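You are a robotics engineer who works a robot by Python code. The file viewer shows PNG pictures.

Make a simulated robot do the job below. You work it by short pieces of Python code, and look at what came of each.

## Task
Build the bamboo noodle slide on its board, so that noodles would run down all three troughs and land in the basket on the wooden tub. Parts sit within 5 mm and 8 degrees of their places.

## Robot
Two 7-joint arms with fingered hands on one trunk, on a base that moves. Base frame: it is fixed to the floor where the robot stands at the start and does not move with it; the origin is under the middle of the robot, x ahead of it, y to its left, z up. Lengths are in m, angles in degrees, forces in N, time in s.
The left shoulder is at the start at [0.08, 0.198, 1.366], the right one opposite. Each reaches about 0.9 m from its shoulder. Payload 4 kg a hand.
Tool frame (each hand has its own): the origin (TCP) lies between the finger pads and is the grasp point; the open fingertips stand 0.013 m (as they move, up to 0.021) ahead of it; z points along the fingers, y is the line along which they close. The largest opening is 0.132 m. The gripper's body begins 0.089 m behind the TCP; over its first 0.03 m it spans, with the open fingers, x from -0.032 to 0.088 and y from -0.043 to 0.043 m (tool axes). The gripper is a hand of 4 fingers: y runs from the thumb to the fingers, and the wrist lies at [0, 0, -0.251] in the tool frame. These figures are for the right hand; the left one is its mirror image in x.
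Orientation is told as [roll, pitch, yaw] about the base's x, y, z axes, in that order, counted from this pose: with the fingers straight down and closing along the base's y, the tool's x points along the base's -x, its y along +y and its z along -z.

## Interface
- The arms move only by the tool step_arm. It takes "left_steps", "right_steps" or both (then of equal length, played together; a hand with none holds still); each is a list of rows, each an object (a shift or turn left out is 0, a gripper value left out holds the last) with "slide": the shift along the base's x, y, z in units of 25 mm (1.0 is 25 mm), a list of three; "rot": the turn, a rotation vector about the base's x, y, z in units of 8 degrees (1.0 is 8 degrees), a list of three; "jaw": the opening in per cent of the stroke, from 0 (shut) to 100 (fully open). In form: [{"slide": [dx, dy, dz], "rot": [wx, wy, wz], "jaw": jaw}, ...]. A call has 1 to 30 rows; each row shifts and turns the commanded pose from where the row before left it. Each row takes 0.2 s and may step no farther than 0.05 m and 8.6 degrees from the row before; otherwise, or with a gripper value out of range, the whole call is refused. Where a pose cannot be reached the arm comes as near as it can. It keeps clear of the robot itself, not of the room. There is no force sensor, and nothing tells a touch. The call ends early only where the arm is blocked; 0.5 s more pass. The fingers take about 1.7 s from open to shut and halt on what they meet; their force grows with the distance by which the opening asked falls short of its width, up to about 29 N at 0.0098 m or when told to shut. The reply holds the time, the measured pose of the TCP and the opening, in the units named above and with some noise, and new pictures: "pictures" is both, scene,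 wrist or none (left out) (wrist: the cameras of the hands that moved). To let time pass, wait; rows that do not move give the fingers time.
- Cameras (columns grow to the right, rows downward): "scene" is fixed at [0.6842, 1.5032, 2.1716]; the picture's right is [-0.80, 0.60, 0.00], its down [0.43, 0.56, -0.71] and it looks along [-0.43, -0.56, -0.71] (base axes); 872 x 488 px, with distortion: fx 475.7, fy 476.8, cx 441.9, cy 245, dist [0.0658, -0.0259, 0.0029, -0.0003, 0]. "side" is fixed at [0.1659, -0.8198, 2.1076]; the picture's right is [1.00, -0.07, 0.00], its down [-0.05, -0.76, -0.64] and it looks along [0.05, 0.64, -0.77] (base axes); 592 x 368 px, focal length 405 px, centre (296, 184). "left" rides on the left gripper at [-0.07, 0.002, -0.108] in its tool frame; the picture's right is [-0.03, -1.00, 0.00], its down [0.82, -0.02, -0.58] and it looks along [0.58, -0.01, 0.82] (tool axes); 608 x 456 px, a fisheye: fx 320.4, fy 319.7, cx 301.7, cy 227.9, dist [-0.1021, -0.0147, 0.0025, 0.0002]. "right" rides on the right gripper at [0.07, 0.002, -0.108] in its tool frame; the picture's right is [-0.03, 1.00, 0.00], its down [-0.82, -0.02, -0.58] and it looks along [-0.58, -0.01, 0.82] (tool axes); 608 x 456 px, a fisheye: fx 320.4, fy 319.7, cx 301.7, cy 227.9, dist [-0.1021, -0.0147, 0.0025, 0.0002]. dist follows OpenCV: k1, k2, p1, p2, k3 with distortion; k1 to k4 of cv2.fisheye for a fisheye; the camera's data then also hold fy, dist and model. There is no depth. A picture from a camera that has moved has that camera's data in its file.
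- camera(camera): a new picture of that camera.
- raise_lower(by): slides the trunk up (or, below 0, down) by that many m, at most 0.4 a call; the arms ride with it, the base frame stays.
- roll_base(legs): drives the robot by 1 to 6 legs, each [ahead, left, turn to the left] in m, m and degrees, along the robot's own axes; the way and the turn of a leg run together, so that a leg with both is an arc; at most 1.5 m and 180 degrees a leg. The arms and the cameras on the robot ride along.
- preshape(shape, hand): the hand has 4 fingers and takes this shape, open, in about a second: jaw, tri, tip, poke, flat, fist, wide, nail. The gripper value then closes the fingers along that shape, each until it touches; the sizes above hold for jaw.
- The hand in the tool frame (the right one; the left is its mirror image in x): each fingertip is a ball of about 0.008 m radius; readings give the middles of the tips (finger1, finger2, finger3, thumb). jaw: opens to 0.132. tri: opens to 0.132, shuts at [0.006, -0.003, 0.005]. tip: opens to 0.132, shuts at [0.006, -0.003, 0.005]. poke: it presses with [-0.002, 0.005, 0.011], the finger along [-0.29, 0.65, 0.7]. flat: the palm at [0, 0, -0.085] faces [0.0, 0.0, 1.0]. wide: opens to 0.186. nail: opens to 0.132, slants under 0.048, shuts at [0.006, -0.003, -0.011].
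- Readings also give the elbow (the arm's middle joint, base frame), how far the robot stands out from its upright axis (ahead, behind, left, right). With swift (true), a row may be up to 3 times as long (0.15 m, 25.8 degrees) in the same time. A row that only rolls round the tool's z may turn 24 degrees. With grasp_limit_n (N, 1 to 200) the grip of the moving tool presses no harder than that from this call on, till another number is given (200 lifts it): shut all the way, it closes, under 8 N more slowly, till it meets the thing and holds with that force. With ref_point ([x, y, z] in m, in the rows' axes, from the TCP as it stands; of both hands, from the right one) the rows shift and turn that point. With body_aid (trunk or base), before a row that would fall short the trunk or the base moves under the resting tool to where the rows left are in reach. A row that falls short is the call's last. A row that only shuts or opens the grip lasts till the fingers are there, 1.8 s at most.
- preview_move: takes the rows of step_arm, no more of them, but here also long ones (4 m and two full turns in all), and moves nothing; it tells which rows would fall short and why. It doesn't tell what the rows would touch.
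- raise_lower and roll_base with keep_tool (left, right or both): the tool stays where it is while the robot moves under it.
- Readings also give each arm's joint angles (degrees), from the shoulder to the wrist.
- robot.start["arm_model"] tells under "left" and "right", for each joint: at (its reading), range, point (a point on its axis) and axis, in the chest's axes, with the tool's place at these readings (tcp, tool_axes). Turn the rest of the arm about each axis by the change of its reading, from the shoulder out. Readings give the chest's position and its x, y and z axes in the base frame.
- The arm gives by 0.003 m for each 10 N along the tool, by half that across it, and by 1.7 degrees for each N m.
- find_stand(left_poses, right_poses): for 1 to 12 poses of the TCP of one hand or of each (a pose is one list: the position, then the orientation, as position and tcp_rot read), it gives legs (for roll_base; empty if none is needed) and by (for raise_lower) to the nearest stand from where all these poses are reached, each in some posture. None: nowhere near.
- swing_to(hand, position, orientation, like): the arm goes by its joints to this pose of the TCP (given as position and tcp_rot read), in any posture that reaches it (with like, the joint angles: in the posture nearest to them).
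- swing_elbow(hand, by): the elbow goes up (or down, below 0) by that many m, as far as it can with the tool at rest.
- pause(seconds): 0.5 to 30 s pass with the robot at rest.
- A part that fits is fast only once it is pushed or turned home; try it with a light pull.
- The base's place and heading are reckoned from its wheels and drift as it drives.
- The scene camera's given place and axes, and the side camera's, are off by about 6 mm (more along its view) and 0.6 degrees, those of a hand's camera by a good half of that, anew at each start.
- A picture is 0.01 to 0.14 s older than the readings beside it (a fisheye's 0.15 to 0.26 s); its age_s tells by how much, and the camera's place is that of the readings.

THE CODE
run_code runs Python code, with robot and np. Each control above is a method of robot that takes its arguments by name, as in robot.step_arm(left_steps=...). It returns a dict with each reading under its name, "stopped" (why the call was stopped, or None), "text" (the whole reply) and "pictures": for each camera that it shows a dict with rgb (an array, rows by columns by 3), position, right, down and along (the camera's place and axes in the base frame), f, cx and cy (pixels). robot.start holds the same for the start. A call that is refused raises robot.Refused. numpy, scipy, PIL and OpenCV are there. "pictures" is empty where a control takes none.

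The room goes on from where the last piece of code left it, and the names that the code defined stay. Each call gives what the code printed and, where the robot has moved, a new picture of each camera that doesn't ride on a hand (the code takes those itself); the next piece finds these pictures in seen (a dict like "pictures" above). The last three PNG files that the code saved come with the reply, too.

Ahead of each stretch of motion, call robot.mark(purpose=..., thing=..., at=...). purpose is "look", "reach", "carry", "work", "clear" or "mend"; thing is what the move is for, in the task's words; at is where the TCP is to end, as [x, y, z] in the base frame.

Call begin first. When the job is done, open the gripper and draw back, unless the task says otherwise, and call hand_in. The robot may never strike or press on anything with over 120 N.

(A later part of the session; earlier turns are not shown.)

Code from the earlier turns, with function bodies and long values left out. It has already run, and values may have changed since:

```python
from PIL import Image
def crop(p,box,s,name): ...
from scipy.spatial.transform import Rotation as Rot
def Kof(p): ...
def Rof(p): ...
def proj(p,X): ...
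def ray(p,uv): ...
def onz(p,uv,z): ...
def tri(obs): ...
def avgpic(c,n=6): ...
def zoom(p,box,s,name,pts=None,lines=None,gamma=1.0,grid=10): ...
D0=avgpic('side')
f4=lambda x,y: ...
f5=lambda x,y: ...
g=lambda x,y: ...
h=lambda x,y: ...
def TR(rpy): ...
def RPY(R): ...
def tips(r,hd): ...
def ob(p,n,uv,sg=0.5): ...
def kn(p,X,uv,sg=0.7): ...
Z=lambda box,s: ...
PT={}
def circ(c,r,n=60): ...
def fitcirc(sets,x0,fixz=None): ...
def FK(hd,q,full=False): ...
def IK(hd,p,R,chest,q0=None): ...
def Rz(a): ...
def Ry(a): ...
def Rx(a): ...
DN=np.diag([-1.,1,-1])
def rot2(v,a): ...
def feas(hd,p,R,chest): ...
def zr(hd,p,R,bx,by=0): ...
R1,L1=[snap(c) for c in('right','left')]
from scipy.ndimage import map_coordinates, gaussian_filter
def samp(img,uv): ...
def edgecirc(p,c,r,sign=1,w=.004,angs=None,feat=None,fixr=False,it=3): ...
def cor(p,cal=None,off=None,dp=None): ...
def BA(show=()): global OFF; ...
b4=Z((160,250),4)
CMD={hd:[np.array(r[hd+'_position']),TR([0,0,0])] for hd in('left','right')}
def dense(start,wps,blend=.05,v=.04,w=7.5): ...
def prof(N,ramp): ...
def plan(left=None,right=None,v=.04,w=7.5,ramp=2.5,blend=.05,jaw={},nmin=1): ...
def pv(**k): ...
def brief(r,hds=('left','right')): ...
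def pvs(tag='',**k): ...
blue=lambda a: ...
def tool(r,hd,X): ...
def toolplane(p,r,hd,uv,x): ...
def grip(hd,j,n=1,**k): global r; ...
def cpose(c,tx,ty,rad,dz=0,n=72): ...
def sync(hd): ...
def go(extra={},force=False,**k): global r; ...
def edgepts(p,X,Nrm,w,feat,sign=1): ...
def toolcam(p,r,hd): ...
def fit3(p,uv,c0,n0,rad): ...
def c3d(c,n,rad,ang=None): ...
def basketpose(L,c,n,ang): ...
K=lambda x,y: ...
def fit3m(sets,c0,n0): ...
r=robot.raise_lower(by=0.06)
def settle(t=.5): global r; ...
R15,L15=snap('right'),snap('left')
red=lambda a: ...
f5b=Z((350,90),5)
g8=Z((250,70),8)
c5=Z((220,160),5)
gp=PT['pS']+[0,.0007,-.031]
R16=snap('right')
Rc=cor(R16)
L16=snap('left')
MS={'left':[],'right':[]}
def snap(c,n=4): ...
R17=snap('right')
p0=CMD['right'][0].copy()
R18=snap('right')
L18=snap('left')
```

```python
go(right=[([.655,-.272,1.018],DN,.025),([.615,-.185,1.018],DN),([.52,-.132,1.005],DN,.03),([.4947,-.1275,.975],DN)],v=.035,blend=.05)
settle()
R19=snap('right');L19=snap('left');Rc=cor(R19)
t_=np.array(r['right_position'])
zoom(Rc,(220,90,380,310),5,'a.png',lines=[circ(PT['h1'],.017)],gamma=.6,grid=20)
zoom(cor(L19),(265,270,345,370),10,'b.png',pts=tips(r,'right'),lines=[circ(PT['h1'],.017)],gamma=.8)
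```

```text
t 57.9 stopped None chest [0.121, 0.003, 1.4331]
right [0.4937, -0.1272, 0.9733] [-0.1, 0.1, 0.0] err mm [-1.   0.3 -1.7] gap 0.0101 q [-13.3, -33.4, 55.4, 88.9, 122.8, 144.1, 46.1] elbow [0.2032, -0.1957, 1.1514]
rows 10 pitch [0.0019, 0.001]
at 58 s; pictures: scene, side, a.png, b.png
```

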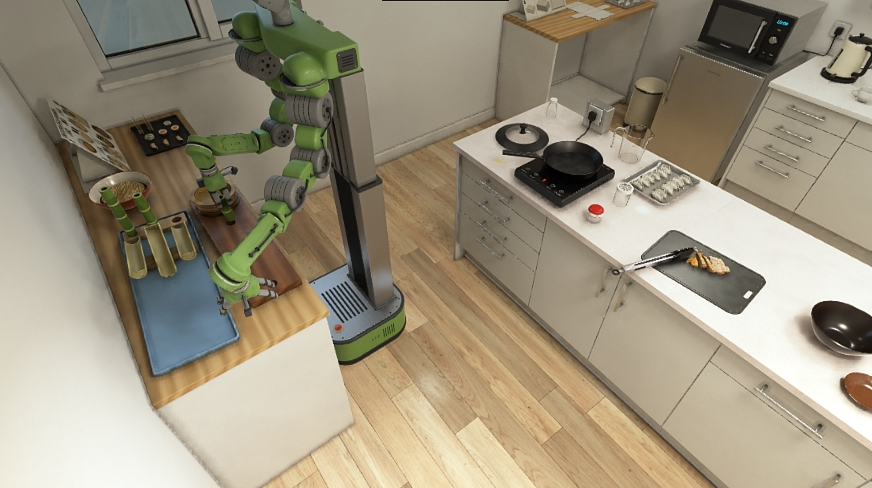

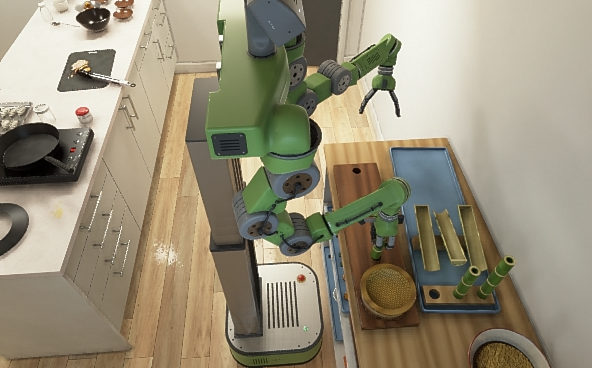

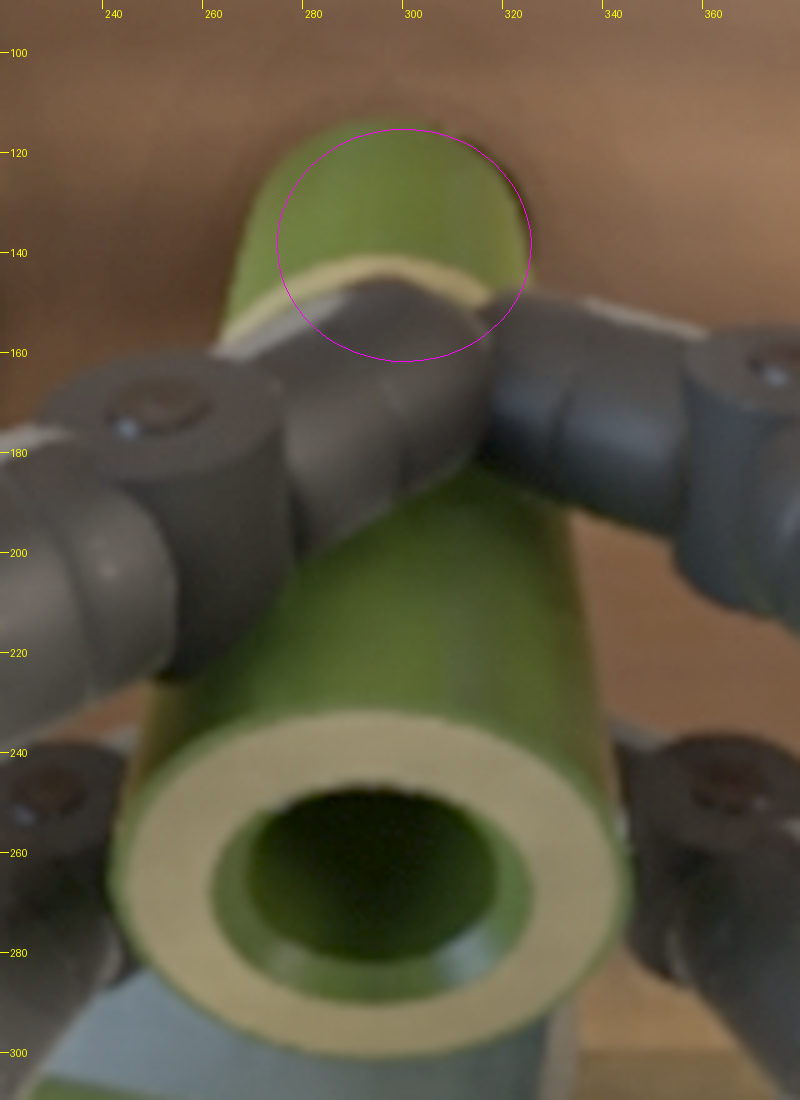

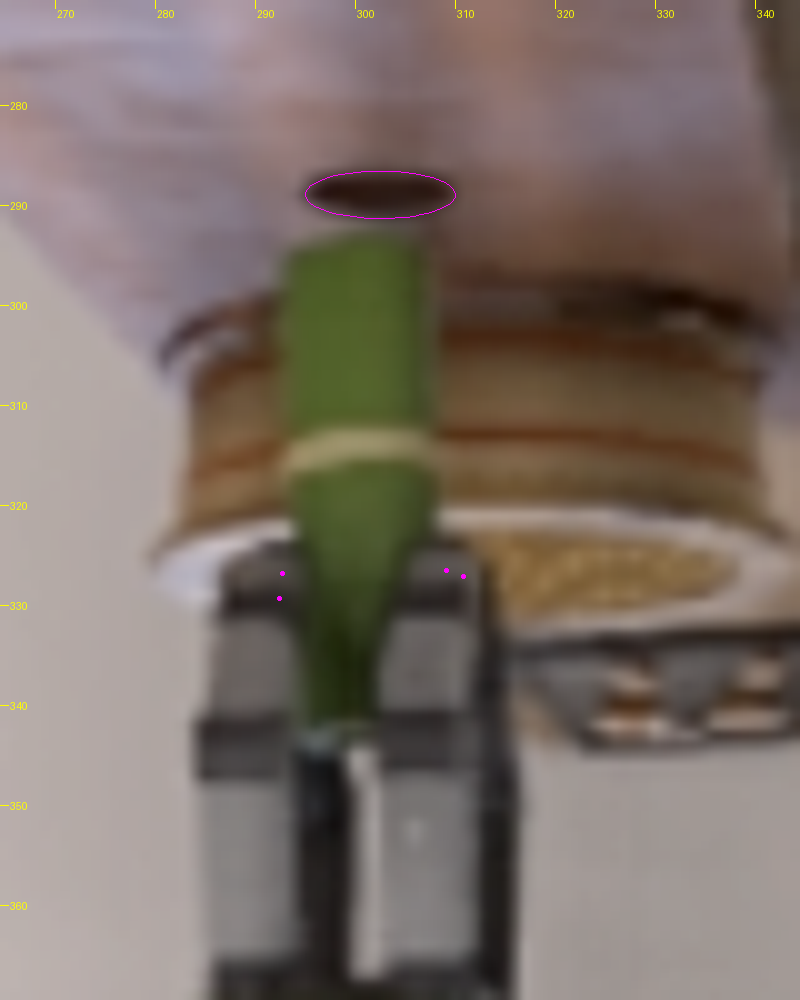

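```python
green=lambda a:(a[...,1]-a[...,0])/(a.sum(2)+30)*300
def posttop(p,c):
    out=[]
    for z in c[2]+np.array([-.003,0,.003]):
        c0=onz(p,proj(p,c),z)[0]
        a,ra,_,_=edgecirc(p,c0,.0104,feat=red,w=.004); b,rb,_,_=edgecirc(p,a,.0159,sign=-1,feat=red,w=.0025)
        out.append([*(a+b)/2,(ra/.01043+rb/.0159)/2])
    out=np.array(out); return np.array([np.polyval(np.polyfit(out[:,3],out[:,k],1),1) for k in range(3)])
def postfoot(p,top,Lg,b0,angs=np.r_[105:256:5]):
    z=top[2]-Lg+.002
    return edgecirc(p,[b0[0],b0[1],z],.0165,sign=-1,feat=green,w=.004,angs=angs,fixr=True,it=4)
def sides(p,top,bot,fr):
    # silhouette middles seen by a side camera: returns lateral offsets (m) of the true axis from the given one
    res=[]
    for f in fr:
        c=bot+(top-bot)*f; v=c-p['position']; u=np.cross(v,[0,0,1]);u/=np.linalg.norm(u)
        img=gaussian_filter(green(p['rgb'].astype(float)),.5); s_=np.linspace(-.032,.032,257)
        pr=np.mean([samp(img,proj(p,c+[0,0,dz]+np.outer(s_,u))) for dz in(-.003,0,.003)],0); d=gaussian_filter(np.gradient(pr),3)
        i=np.argmax(d[:128]);j=128+np.argmin(d[128:]); res.append([(s_[i]+s_[j])/2*1000,(s_[j]-s_[i])*1000])
    return np.array(res).round(1).tolist(),u.round(2)
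top=posttop(Rc,onz(Rc,[(294,267)],t_[2]+.0315)[0]); print('top',top,'rel',top-t_)
b,_,e,E=postfoot(Rc,top,.115,[.491,-.132]); print('foot',b,e,'to hole',(PT['h1']-b)*1000)
Lc=cor(L19); print(sides(Lc,top,b,[.08,.2,.3,.52]), 'hole by left',edgecirc(Lc,PT['h1'],.017,w=.008,fixr=True)[0])
print(sides(cor(snap('side')),top,b,[.1,.2,.3]))
im=zoom(Rc,(220,90,380,310),5,'a.png',lines=[circ(PT['h1'],.017),circ(b,.0165),circ(top,.0159)],gamma=.6,grid=20)
print(edgecirc(cor(R18),[*PT['pS'][:2],.877],.017,angs=np.r_[100:190:5],fixr=True)[:3],edgecirc(cor(R18),[*PT['pS'][:2],.877],.017,angs=np.r_[100:190:5])[:3])
```

```text
top [ 0.4962 -0.1305  1.0067] rel [ 0.0026 -0.0031  0.0314]
foot [ 0.4896 -0.1314  0.8937] 0.2646684331969913 to hole [  5.0369   2.0867 -11.9076]
([[1.3, 30.5], [1.1, 35.8], [1.5, 34.0], [2.8, 30.5]], array([-0.98,  0.19,  0.  ])) hole by left [ 0.4954 -0.1261  0.8818]
([[-0.8, 32.0], [-0.3, 31.5], [-1.0, 34.0]], array([ 0.9 , -0.43,  0.  ]))
(array([ 0.6573, -0.2769,  0.877 ]), np.float64(0.016999978665279785), 0.08778758407430517) (array([ 0.6566, -0.2765,  0.877 ]), np.float64(0.016192201661377133), 0.06805376683985745)
at 58 s; pictures: a.png
```

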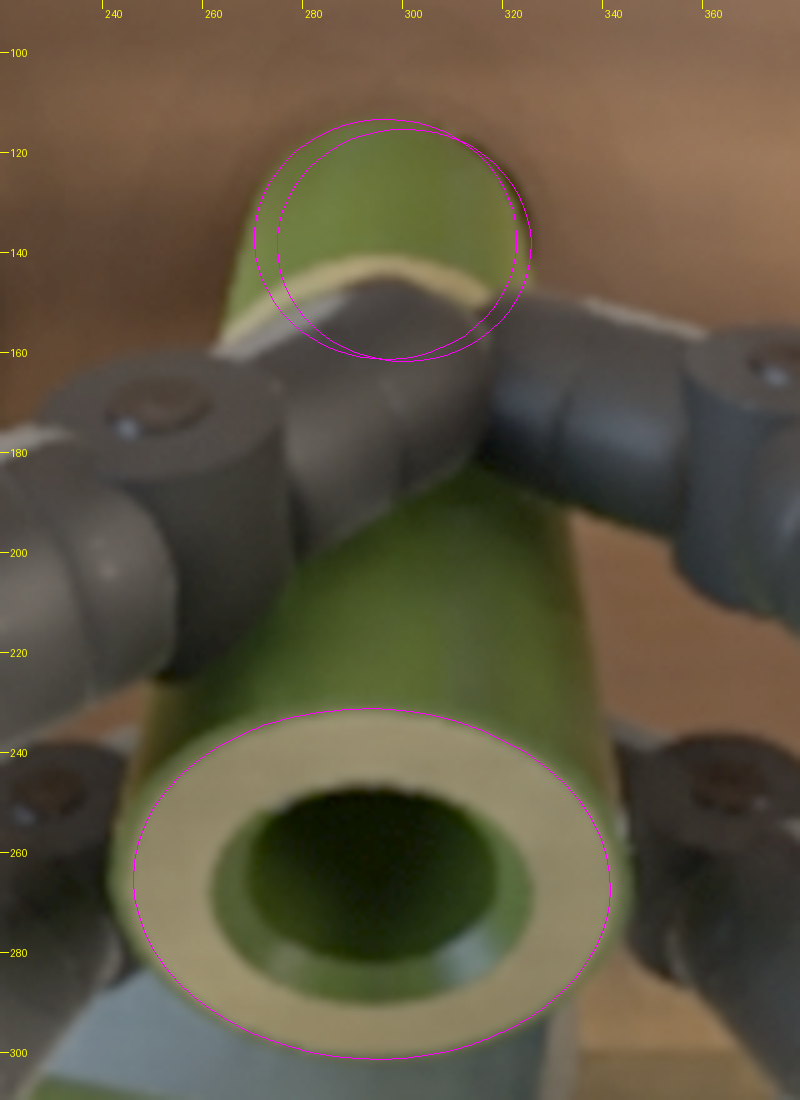

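```python
def upright(axis):
    a=axis/np.linalg.norm(axis); k=np.cross(a,[0,0,1]); return Rot.from_rotvec(k/np.linalg.norm(k)*np.arccos(a[2])).as_matrix()
def aim(foot,Q,target,hd='right'):
    t=np.array(r[hd+'_position']); return CMD[hd][0]+(np.array(target)-Q@(foot-t)-t), Q@CMD[hd][1]
foot=np.array([.4891,-.1314,.8917]); Q=upright(top-foot)
p1,R1_=aim(foot,Q,[.4947,-.1291,.888]); print(p1,RPY(R1_))
go(right=[(p1,R1_,.002),(p1-[0,0,.011],R1_)],v=.004,w=1.6,ramp=1.5)
R20=snap('right');L20=snap('left');Rc=cor(R20)
zoom(Rc,(220,90,380,310),5,'a.png',lines=[circ(PT['h1'],.017)],gamma=.6,grid=20)
zoom(cor(L20),(265,270,345,370),10,'b.png',lines=[circ(PT['h1'],.017)],gamma=.8)
top2=posttop(Rc,onz(Rc,[(294,267)],r['right_position'][2]+.0315)[0]); print('top',top2,'rel',tool(r,'right',top2))
```

```text
[ 0.4951 -0.1259  0.9714] [ 0.4723 -3.5502 -0.0146]
t 60.6 stopped None chest [0.1209, 0.0031, 1.4331]
right [0.4954, -0.1259, 0.9587] [0.2, -3.0, 0.0] err mm [ 0.3 -0.  -1.7] gap 0.0097 q [-13.8, -32.8, 48.8, 94.1, 128.3, 136.2, 52.4] elbow [0.1869, -0.1985, 1.1406]
rows 6 pitch [0.0019, 0.0011]
top [ 0.4944 -0.1292  0.9923] rel [[-0.0008 -0.0032 -0.0336]]
at 61 s; pictures: scene, side, a.png, b.png
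```

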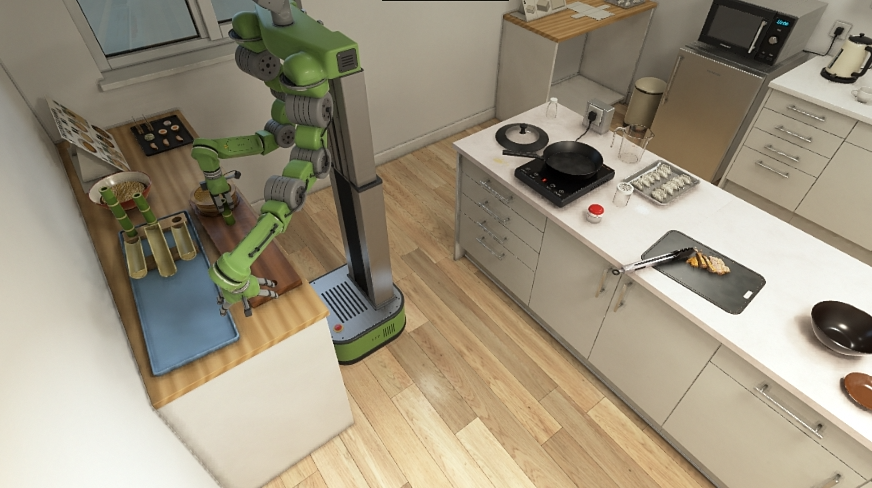

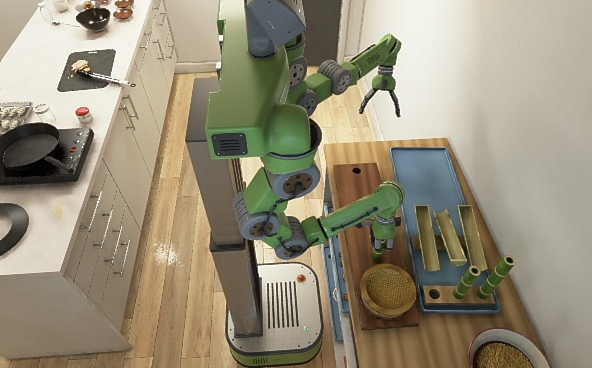

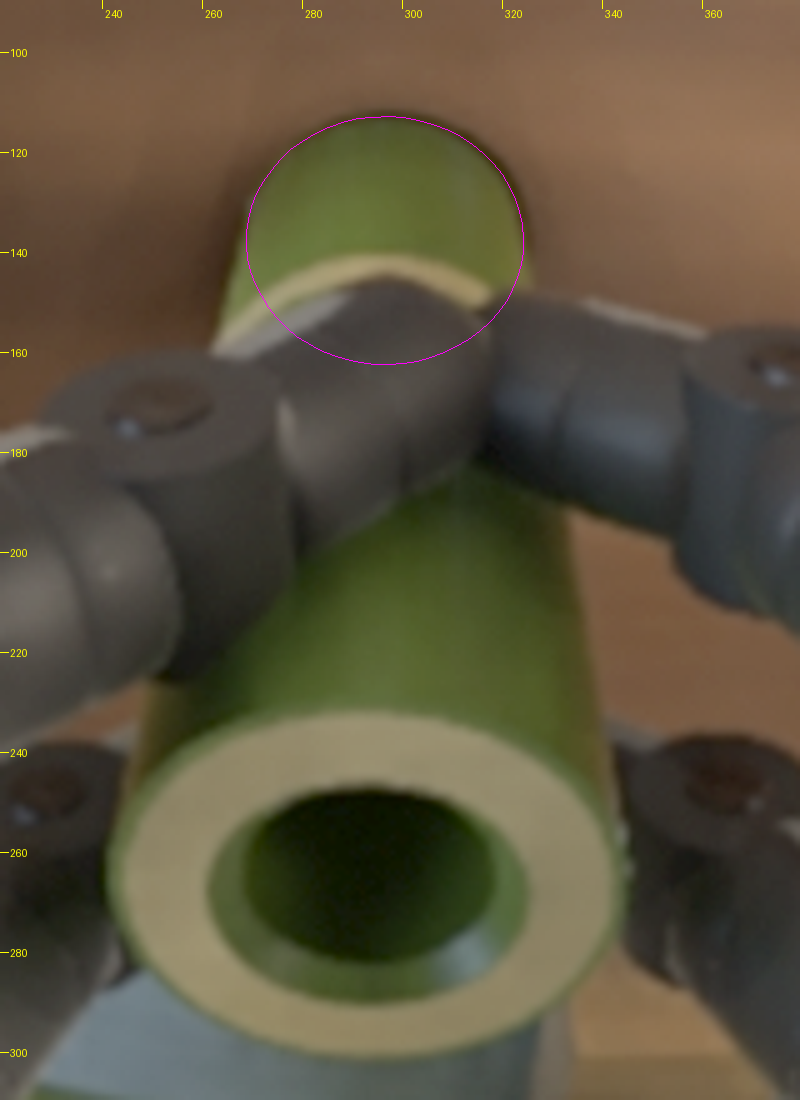

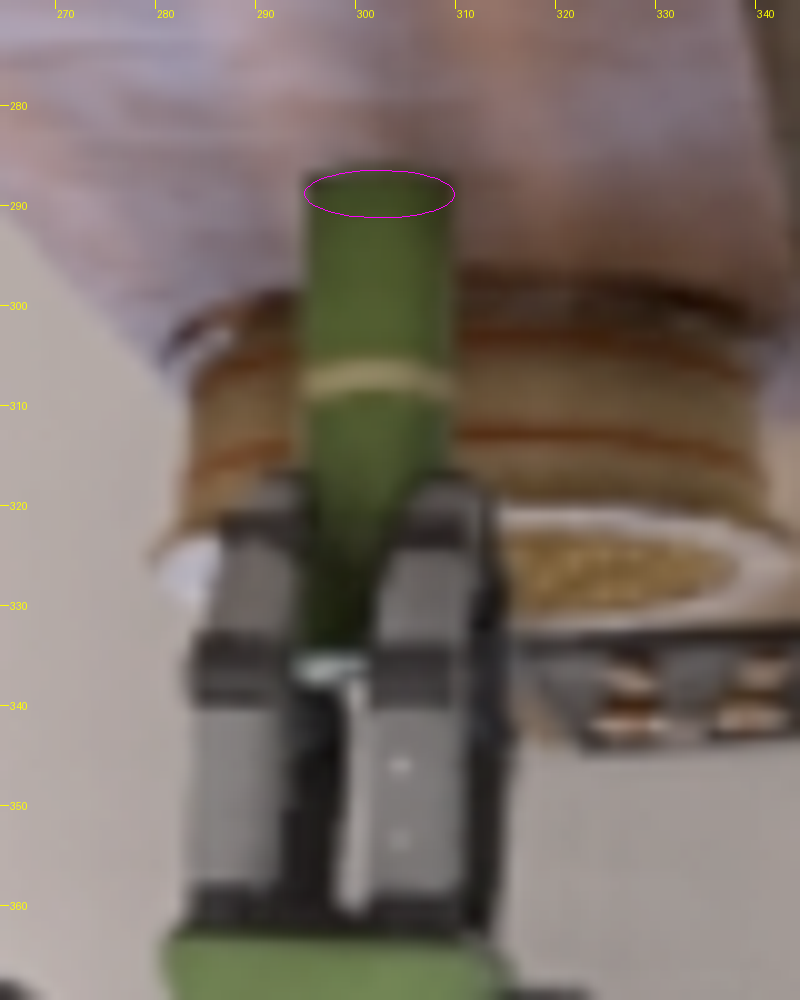

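```python
go(right=[(CMD['right'][0]-[0,0,.019],None)],v=.006,ramp=1.5)
R21=snap('right');Rc=cor(R21)
top2=posttop(Rc,onz(Rc,[(294,267)],r['right_position'][2]+.0335)[0]); print('top',top2,'rel',tool(r,'right',top2))
print(np.array(r['right_fingertips']))
Image.fromarray(np.hstack([R20['rgb'][60:330,170:430],R21['rgb'][60:330,170:430]])).resize((1560,810),Image.BICUBIC).save('a.png')
```

```text
t 62.0 stopped None chest [0.121, 0.0033, 1.4331]
right [0.4943, -0.1271, 0.9407] [0.3, -3.0, 0.1] err mm [-0.8 -1.2 -0.7] gap 0.0097 q [-13.6, -31.3, 45.0, 94.0, 131.4, 131.7, 55.2] elbow [0.1861, -0.1981, 1.1366]
rows 5 pitch [0.0019, 0.0012]
top [ 0.4933 -0.1308  0.9744] rel [[-0.0008 -0.0035 -0.0337]]
[[ 0.0181  0.0087  0.0024]
 [-0.0175  0.0075  0.003 ]
 [-0.018  -0.0126  0.0048]
 [ 0.021  -0.0016 -0.001 ]]
at 62 s; pictures: scene, side, a.png
```

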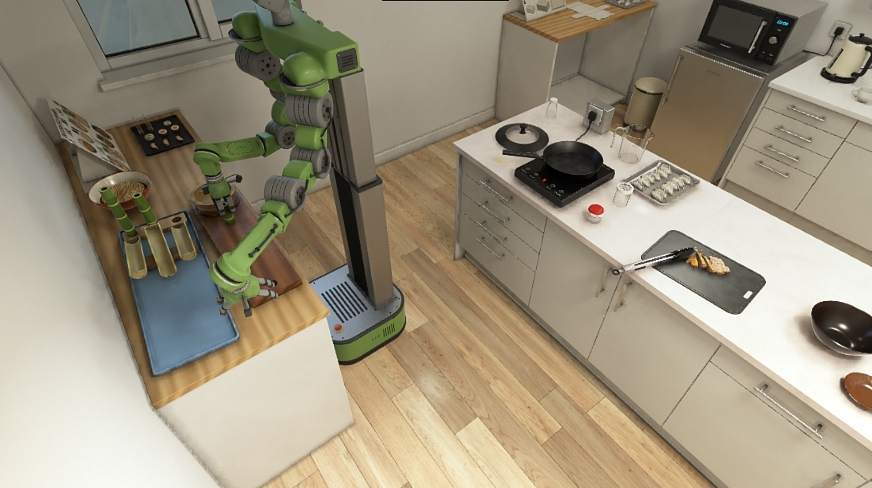

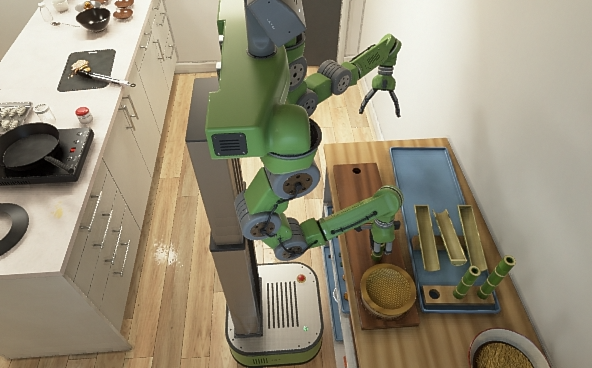

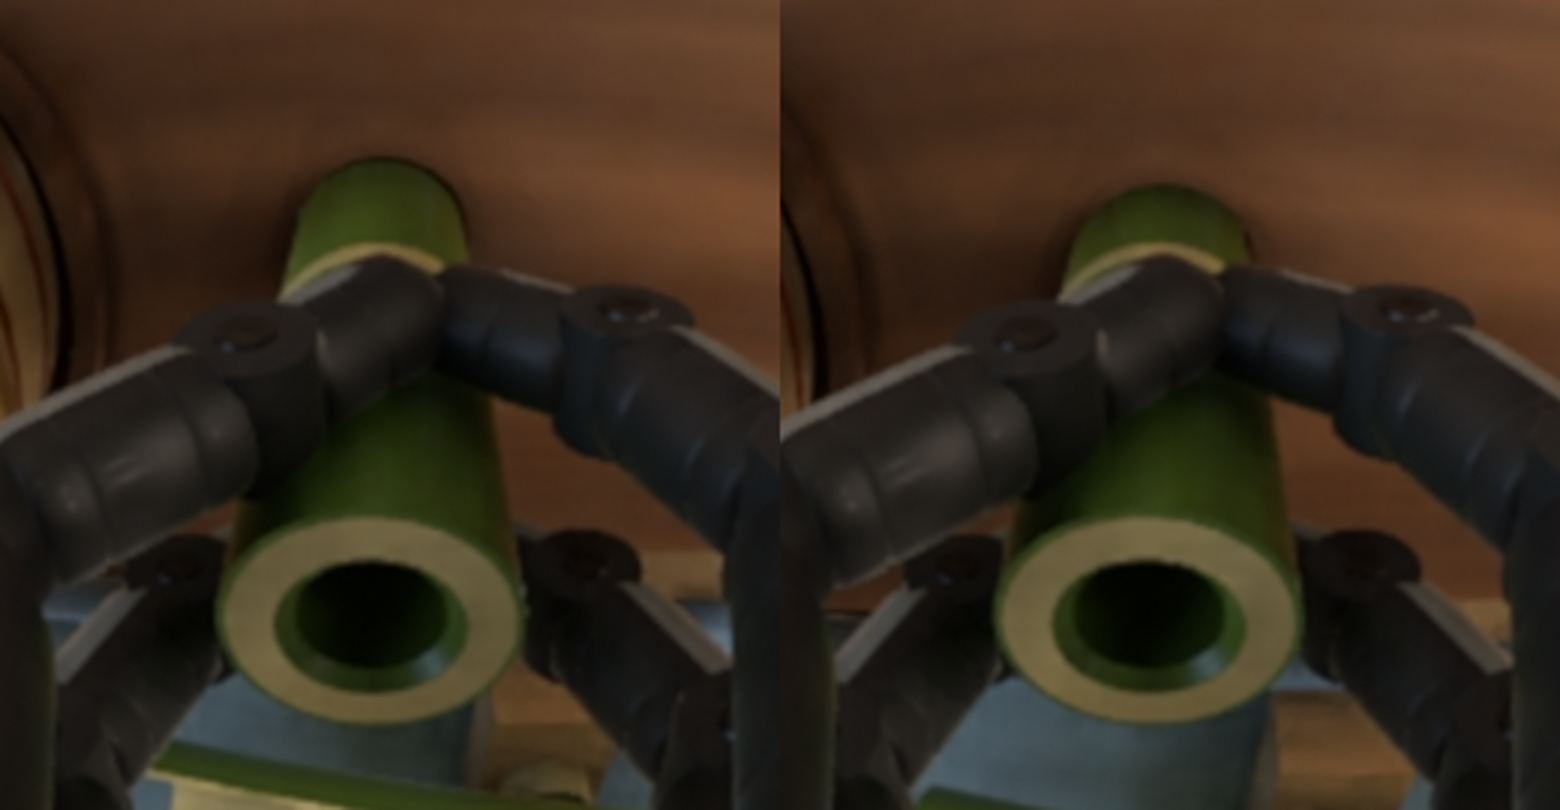

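```python
robot.mark(purpose='work',thing='short bamboo post',at=list(CMD['right'][0]-[0,0,.004]))
go(right=[(CMD['right'][0]+[.0007,.001,-.004],None)],v=.003,ramp=1)
R22=snap('right');Rc=cor(R22)
top2=posttop(Rc,onz(Rc,[(294,267)],r['right_position'][2]+.0335)[0]); print('top',top2,'rel',tool(r,'right',top2))
print(np.array(r['right_fingertips']))
Image.fromarray(np.hstack([R21['rgb'][60:330,170:430],R22['rgb'][60:330,170:430]])).resize((1560,810),Image.BICUBIC).save('a.png')
```

```text
t 62.8 stopped None chest [0.119, 0.0029, 1.4344]
right [0.4968, -0.1252, 0.9391] [0.4, -3.1, 0.1] err mm [ 1.  -0.3  1.7] gap 0.0096 q [-13.6, -30.7, 44.5, 93.6, 131.9, 131.1, 55.7] elbow [0.1854, -0.203, 1.1321]
rows 2 pitch [0.0012, 0.0016]
top [ 0.4961 -0.129   0.9726] rel [[-0.0011 -0.0035 -0.0335]]
[[ 0.0181  0.0087  0.0024]
 [-0.0167  0.0037  0.002 ]
 [-0.0183 -0.0122  0.0045]
 [ 0.0225  0.     -0.0016]]
at 63 s; pictures: scene, side, a.png
```

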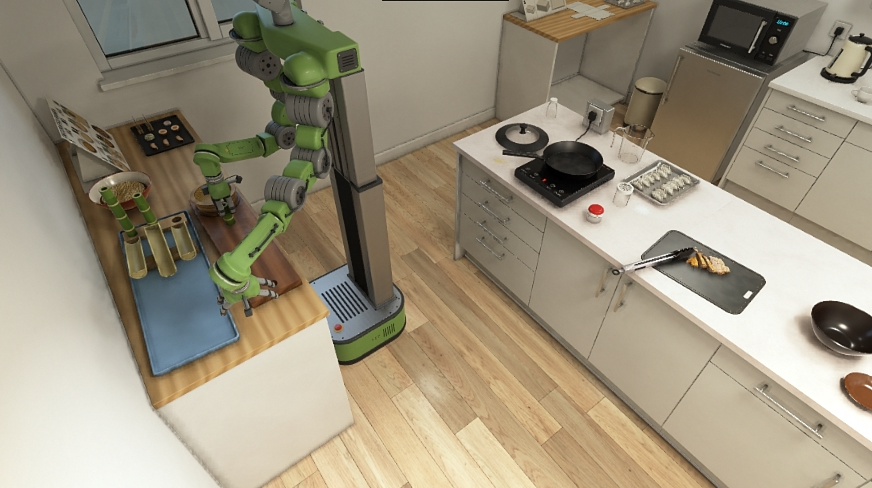

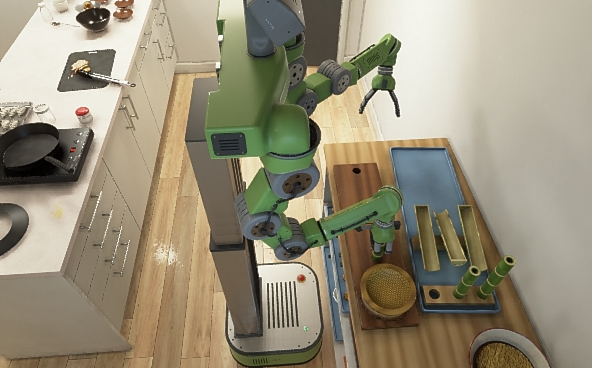

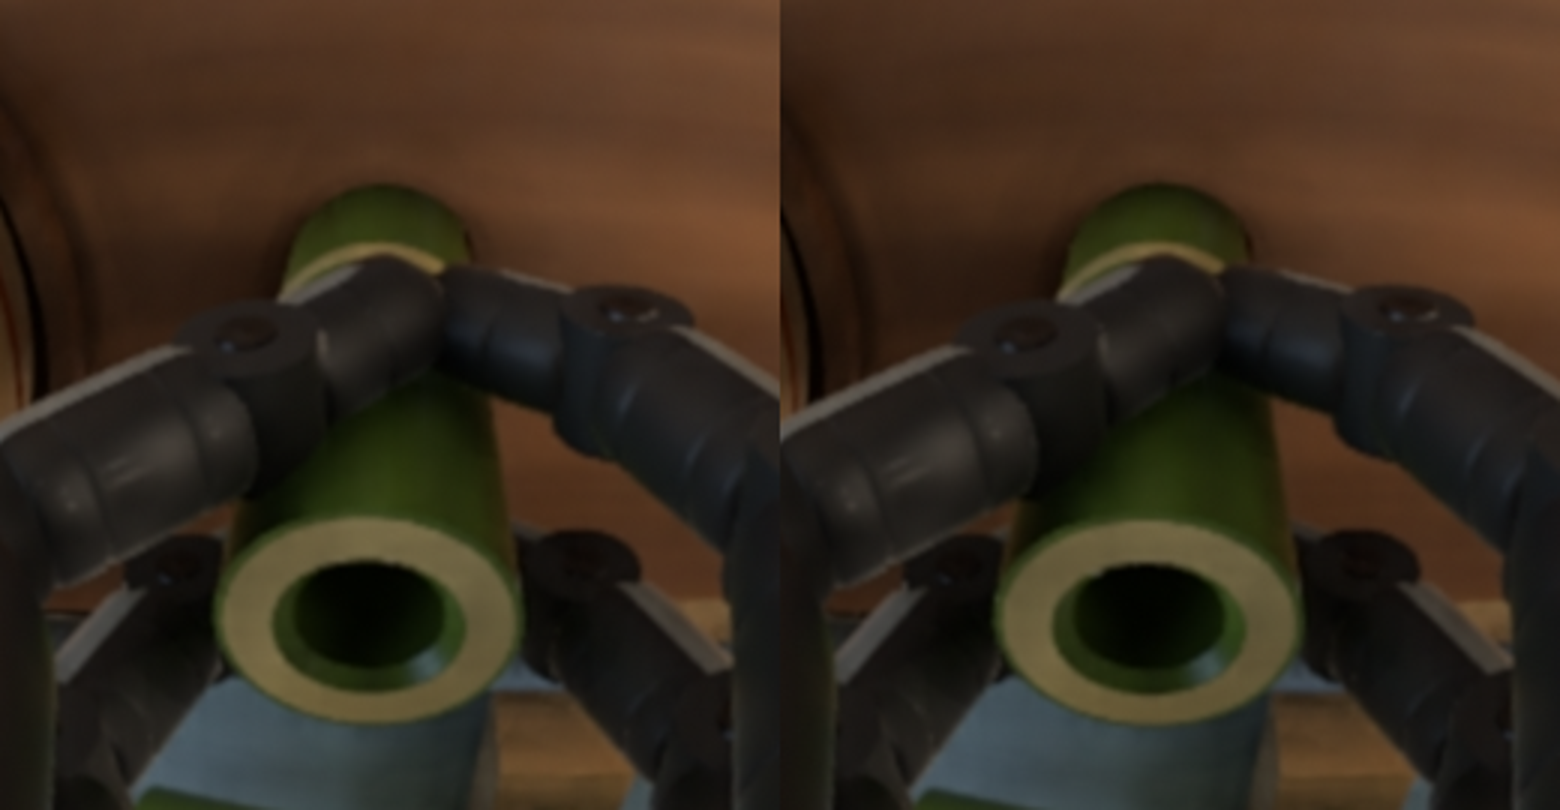

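```python
robot.mark(purpose='clear',thing='short bamboo post',at=[.496,-.128,1.0])
grip('right',44)
gp=PT['pM']+[-.0003,.0005,-.030]
robot.mark(purpose='reach',thing='middle bamboo post',at=list(gp))
go(right=[([.495,-.127,1.015],DN,.02),([.63,-.20,1.07],DN,.08),([gp[0],gp[1],1.085],DN,.025),([gp[0],gp[1],1.045],DN)],v=.04)
go(right=[(gp,DN)],v=.015,ramp=1.5)
R23=snap('right');Rc=cor(R23);L23=snap('left')
tM=posttop(Rc,PT['pM']); print(tM,tool(r,'right',tM))
zoom(Rc,(0,0,608,456),2,'a.png',lines=[circ(PT['pM'],.016),circ([.4947,-.1293,.973],.016)],gamma=.8,grid=50)
zoom(cor(L23),(265,270,345,370),10,'b.png',lines=[circ(PT['h1'],.017),circ([.4947,-.1293,.973],.016)],gamma=.8)
```

```text
t 64.5 stopped None chest [0.1206, 0.0018, 1.433]
right [0.4965, -0.1256, 0.9374] [0.2, -3.3, 0.0] err mm [ 0.7 -0.7 -0. ] gap 0.059 q [-13.7, -30.8, 44.1, 93.7, 132.0, 130.7, 56.1] elbow [0.1889, -0.2008, 1.1344]
[[ 0.0178  0.0369  0.0045]
 [-0.0178  0.0368  0.0049]
 [-0.0175 -0.0378  0.0057]
 [ 0.018  -0.0379  0.0047]]
t 68.2 stopped None chest [0.1227, 0.0023, 1.433]
right [0.7331, -0.283, 1.0439] [0.0, 0.2, 0.1] err mm [-0.3  0.3 -1.1] gap 0.0585 q [9.4, 23.4, 44.4, 37.9, 130.6, 133.7, 31.1] elbow [0.4311, -0.235, 1.2491]
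rows 13 pitch [0.0028, 0.0007]
t 69.3 stopped None chest [0.122, 0.001, 1.4278]
right [0.7332, -0.2835, 1.0046] [0.0, 0.3, 0.1] err mm [-0.2 -0.2 -2. ] gap 0.0585 q [9.3, 23.9, 38.2, 40.5, 134.0, 128.5, 34.6] elbow [0.4284, -0.2345, 1.2257]
rows 4 pitch [0.003, 0.0007]
[ 0.7341 -0.2844  1.0335] [[-0.0008 -0.0009 -0.0289]]
at 69 s; pictures: scene, side, a.png, b.png
```

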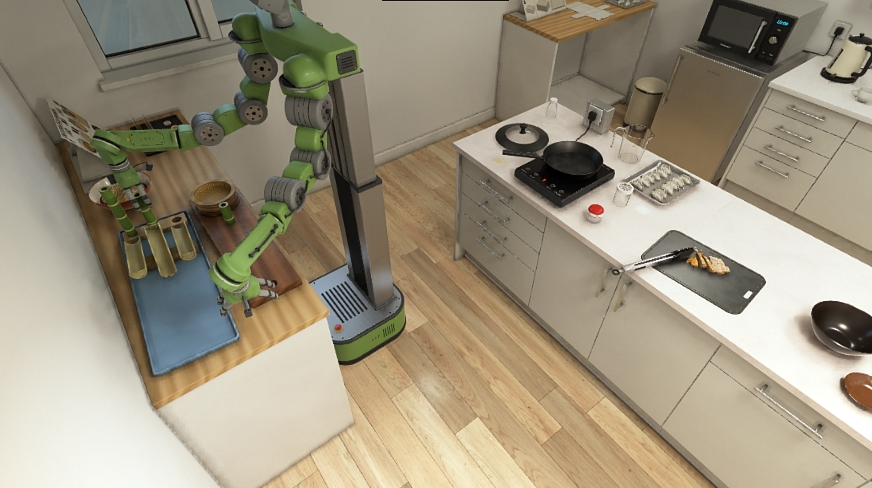

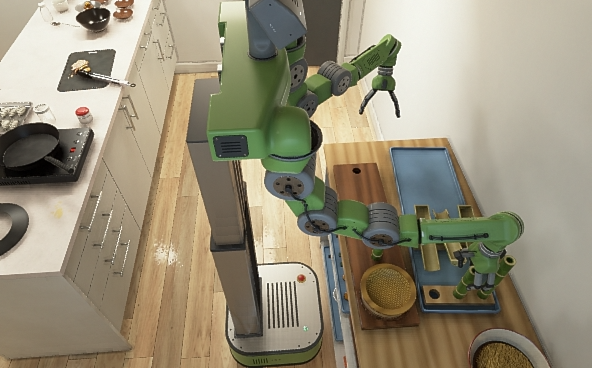

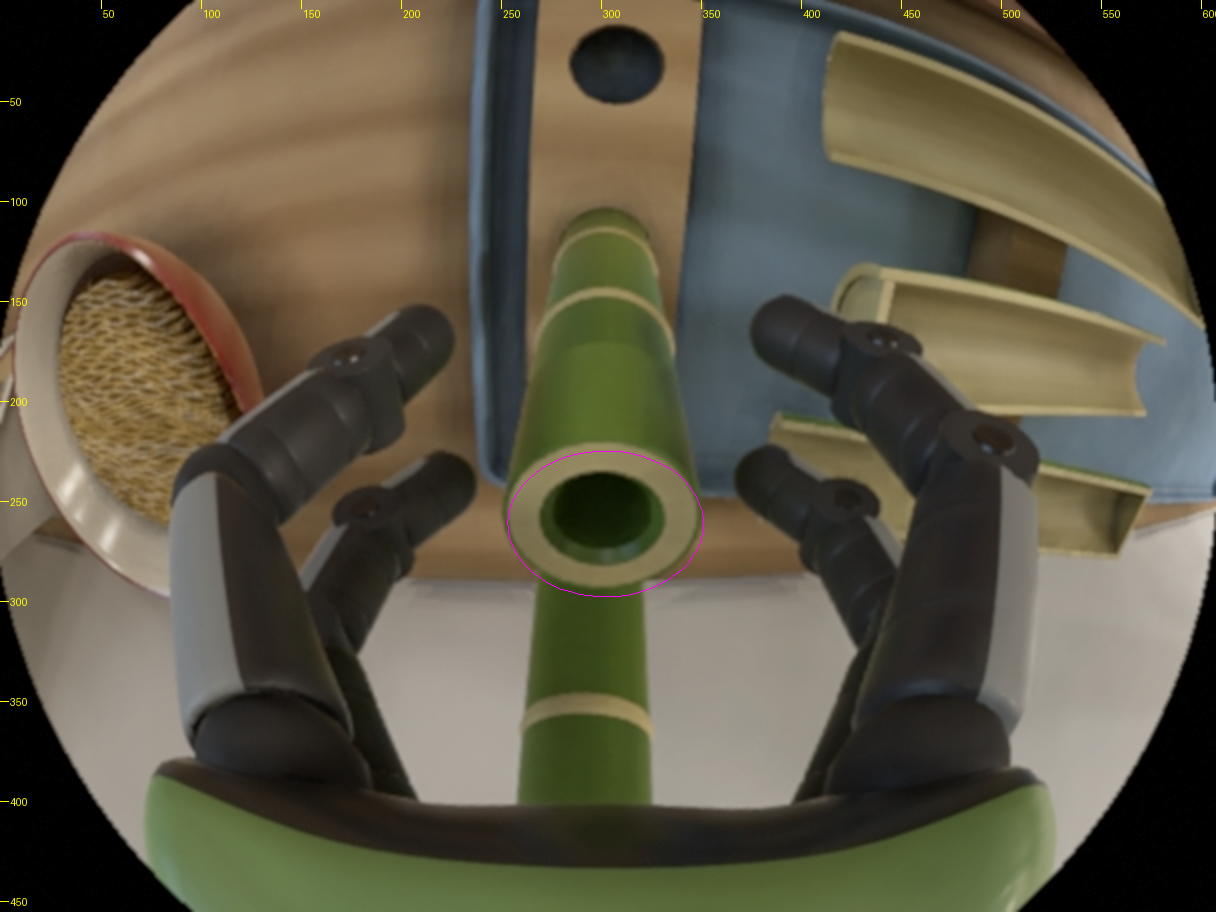

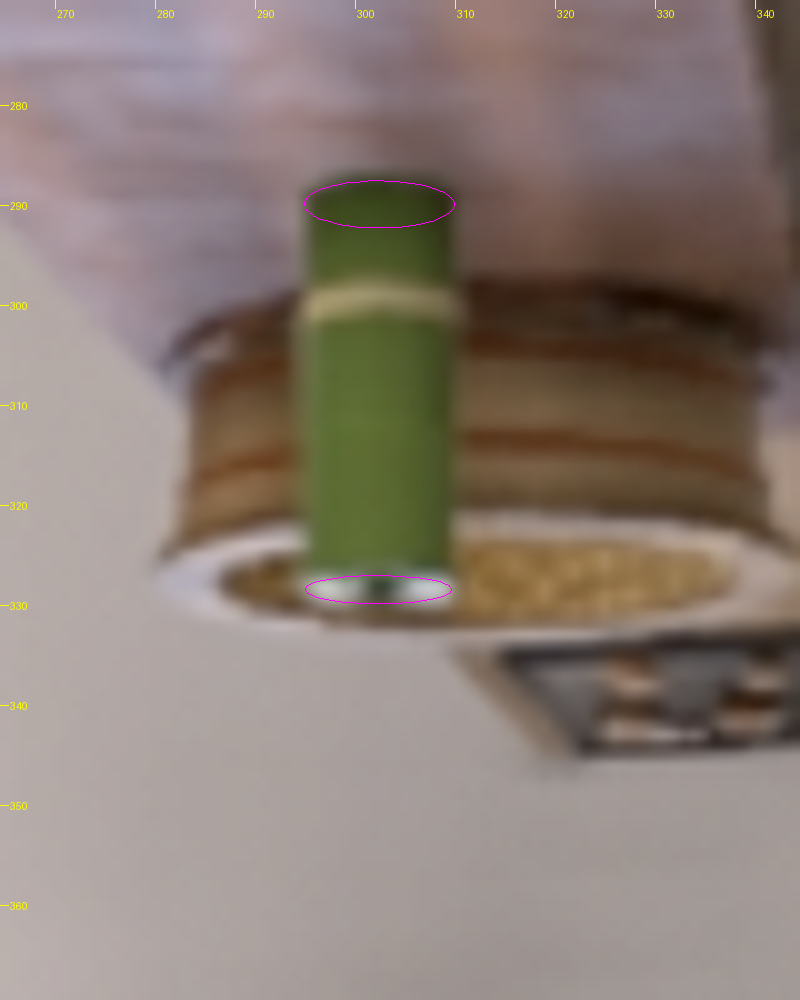

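```python
grip('right',0,grasp_limit_n=13)
R24=snap('right')
robot.mark(purpose='carry',thing='middle bamboo post',at=[.4947,.0703,1.004])
p0=CMD['right'][0].copy()
go(right=[(p0+[0,0,.03],DN)],v=.012,ramp=1.5)
R25=snap('right')
Image.fromarray(np.hstack([R24['rgb'][60:330,170:430],R25['rgb'][60:330,170:430]])).resize((1560,810),Image.BICUBIC).save('a.png')
print(np.array(r['right_fingertips']))
WP=[(p0+[0,0,.115],DN,.03),([.66,-.10,1.118],DN),([.56,.04,1.075],DN),([.4947,.0703,1.04],DN)]
pvs(right=WP,blend=.06)
```

```text
t 71.6 stopped None chest [0.1222, 0.001, 1.4278]
right [0.7332, -0.2836, 1.0043] [0.0, 0.3, 0.1] err mm [-0.2 -0.3 -2.3] gap 0.0099 q [9.3, 23.8, 38.2, 40.5, 134.0, 128.4, 34.6] elbow [0.427, -0.2352, 1.226]
[[ 0.0179  0.0105  0.0045]
 [-0.018   0.0145  0.005 ]
 [-0.0183 -0.0146  0.0051]
 [ 0.0188 -0.0098  0.0041]]
t 72.9 stopped None chest [0.1221, 0.0009, 1.4278]
right [0.7334, -0.284, 1.0347] [0.0, 0.2, 0.1] err mm [ 0.  -0.7 -1.9] gap 0.0097 q [9.3, 23.8, 42.6, 39.4, 130.4, 134.0, 30.9] elbow [0.4294, -0.2365, 1.2406]
rows 4 pitch [0.003, 0.0007]
[[ 0.0178  0.0091  0.0035]
 [-0.0182  0.0119  0.0036]
 [-0.0183 -0.0146  0.0051]
 [ 0.0204 -0.008   0.003 ]]
 rows 16 ['every row is in reach']
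at 73 s; pictures: scene, side, a.png
```

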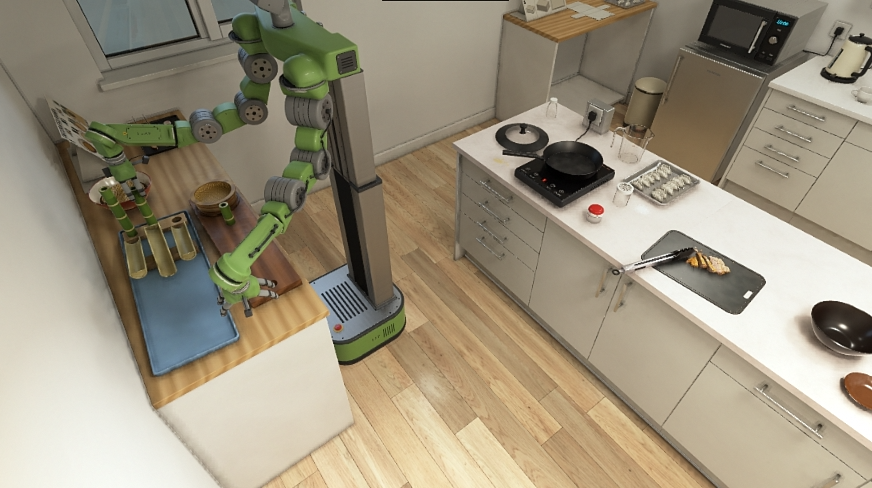

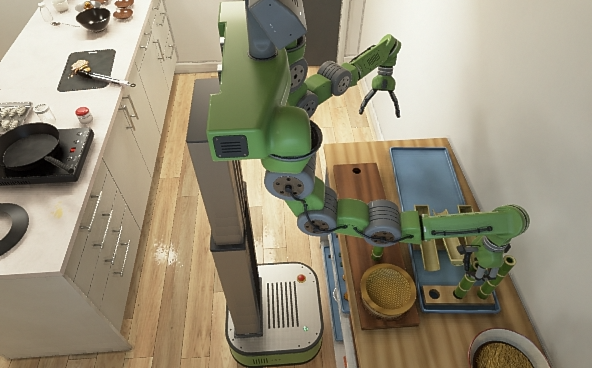

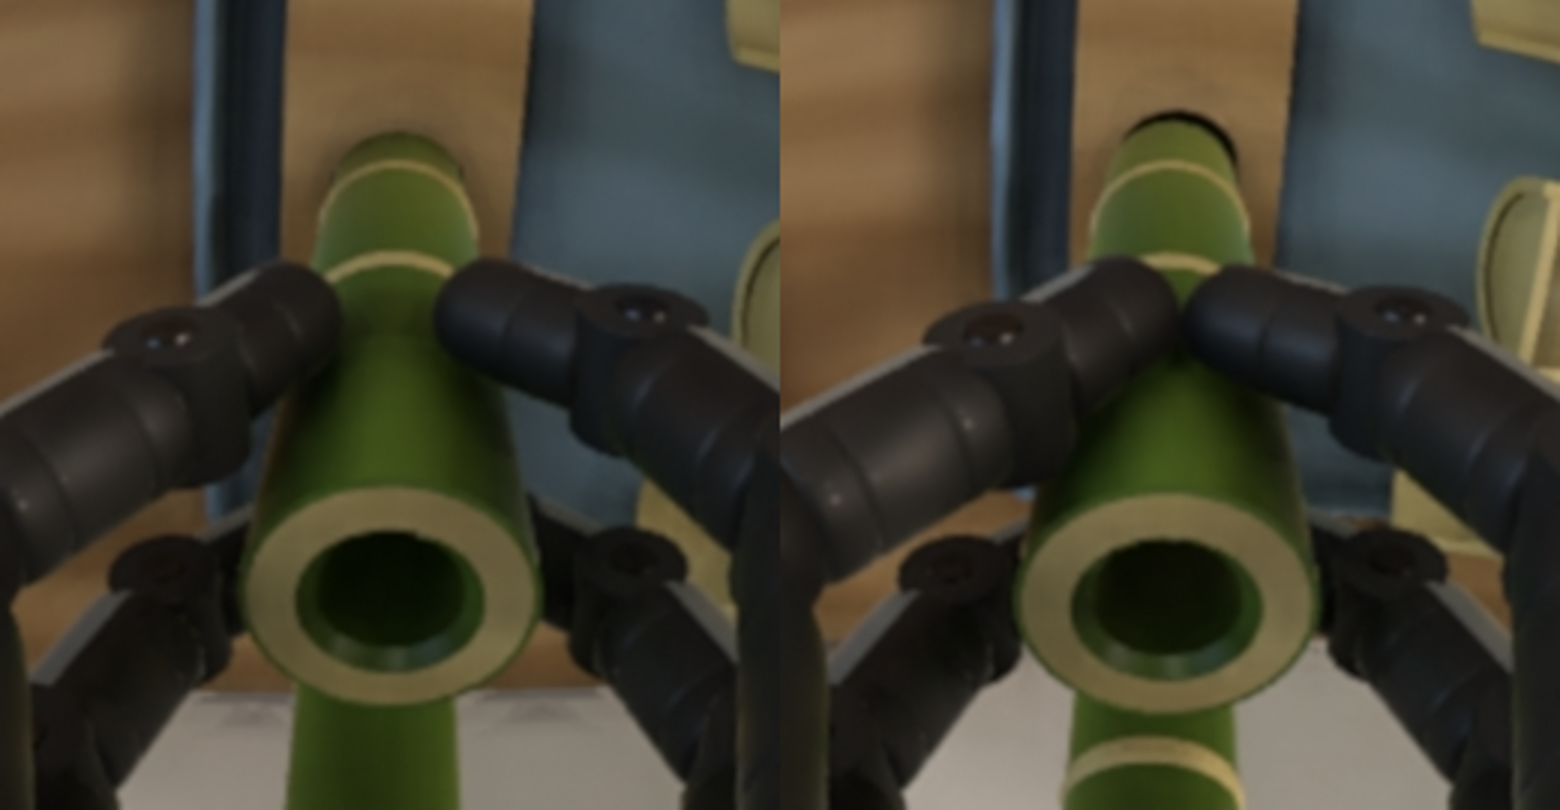

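```python
go(right=WP,blend=.06,v=.038)
settle()
def postcheck(hn,Lg,dz=.031,box=(240,255,340,375)):
    global Rc,Lc,top,foot,Rp,Lp
    Rp=snap('right');Lp=snap('left');Rc=cor(Rp);Lc=cor(Lp); t_=np.array(r['right_position'])
    top=posttop(Rc,t_+[.002,-.002,dz]); print('top',top,'rel',top-t_)
    b=postfoot(Rc,top,Lg,t_[:2]+[-.002,-.002])[0]; b,_,e,E=postfoot(Rc,top,Lg,b); foot=b-[0,0,.002]; print('foot',foot,round(e,2),'to hole',(PT[hn]-foot)*1000)
    hl=edgecirc(Lc,PT[hn],.017,w=.008,fixr=True,angs=np.r_[-20:200:6])[0]
    sd=sides(Lc,top,foot,np.array([.01,.02,.035,.065,.085,.12])/Lg); print('left: offs,width',sd,'hole lateral',round(float((hl-PT[hn])@sd[1])*1000,1))
    print(np.array(r['right_fingertips']))
    zoom(Rc,(220,70,380,310),5,'a.png',lines=[circ(PT[hn],.017),circ(b,.0165),circ(top,.0159)],gamma=.6,grid=20)
    zoom(Lc,box,8,'b.png',lines=[circ(PT[hn],.017),circ(b,.0165),circ(top,.0165)],gamma=.8)
postcheck('h2',.176,box=(230,235,330,375))
```

```text
t 76.6 stopped None chest [0.1209, 0.0016, 1.4322]
right [0.4945, 0.0718, 1.04] [-0.1, 0.1, 0.1] err mm [-0.2  1.5  0. ] gap 0.0096 q [-42.1, -20.2, 75.2, 57.4, 120.4, 147.2, 72.4] elbow [0.2709, -0.1293, 1.2093]
rows 16 pitch [0.0022, 0.0016]
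top [0.4956 0.0694 1.0724] rel [ 0.0014 -0.001   0.0306]
foot [0.4923 0.0664 0.8964] 0.32 to hole [  2.4079   3.9487 -14.7107]
left: offs,width ([[-2.1, 30.2], [-2.1, 30.2], [-1.9, 31.2], [-2.6, 32.2], [-2.5, 32.0], [-1.5, 30.5]], array([-0.97,  0.26,  0.  ])) hole lateral -1.6
[[ 0.0185  0.0075  0.0032]
 [-0.0182  0.0119  0.0036]
 [-0.0183 -0.0146  0.0051]
 [ 0.0197 -0.005   0.0021]]
at 77 s; pictures: scene, side, a.png, b.png
```

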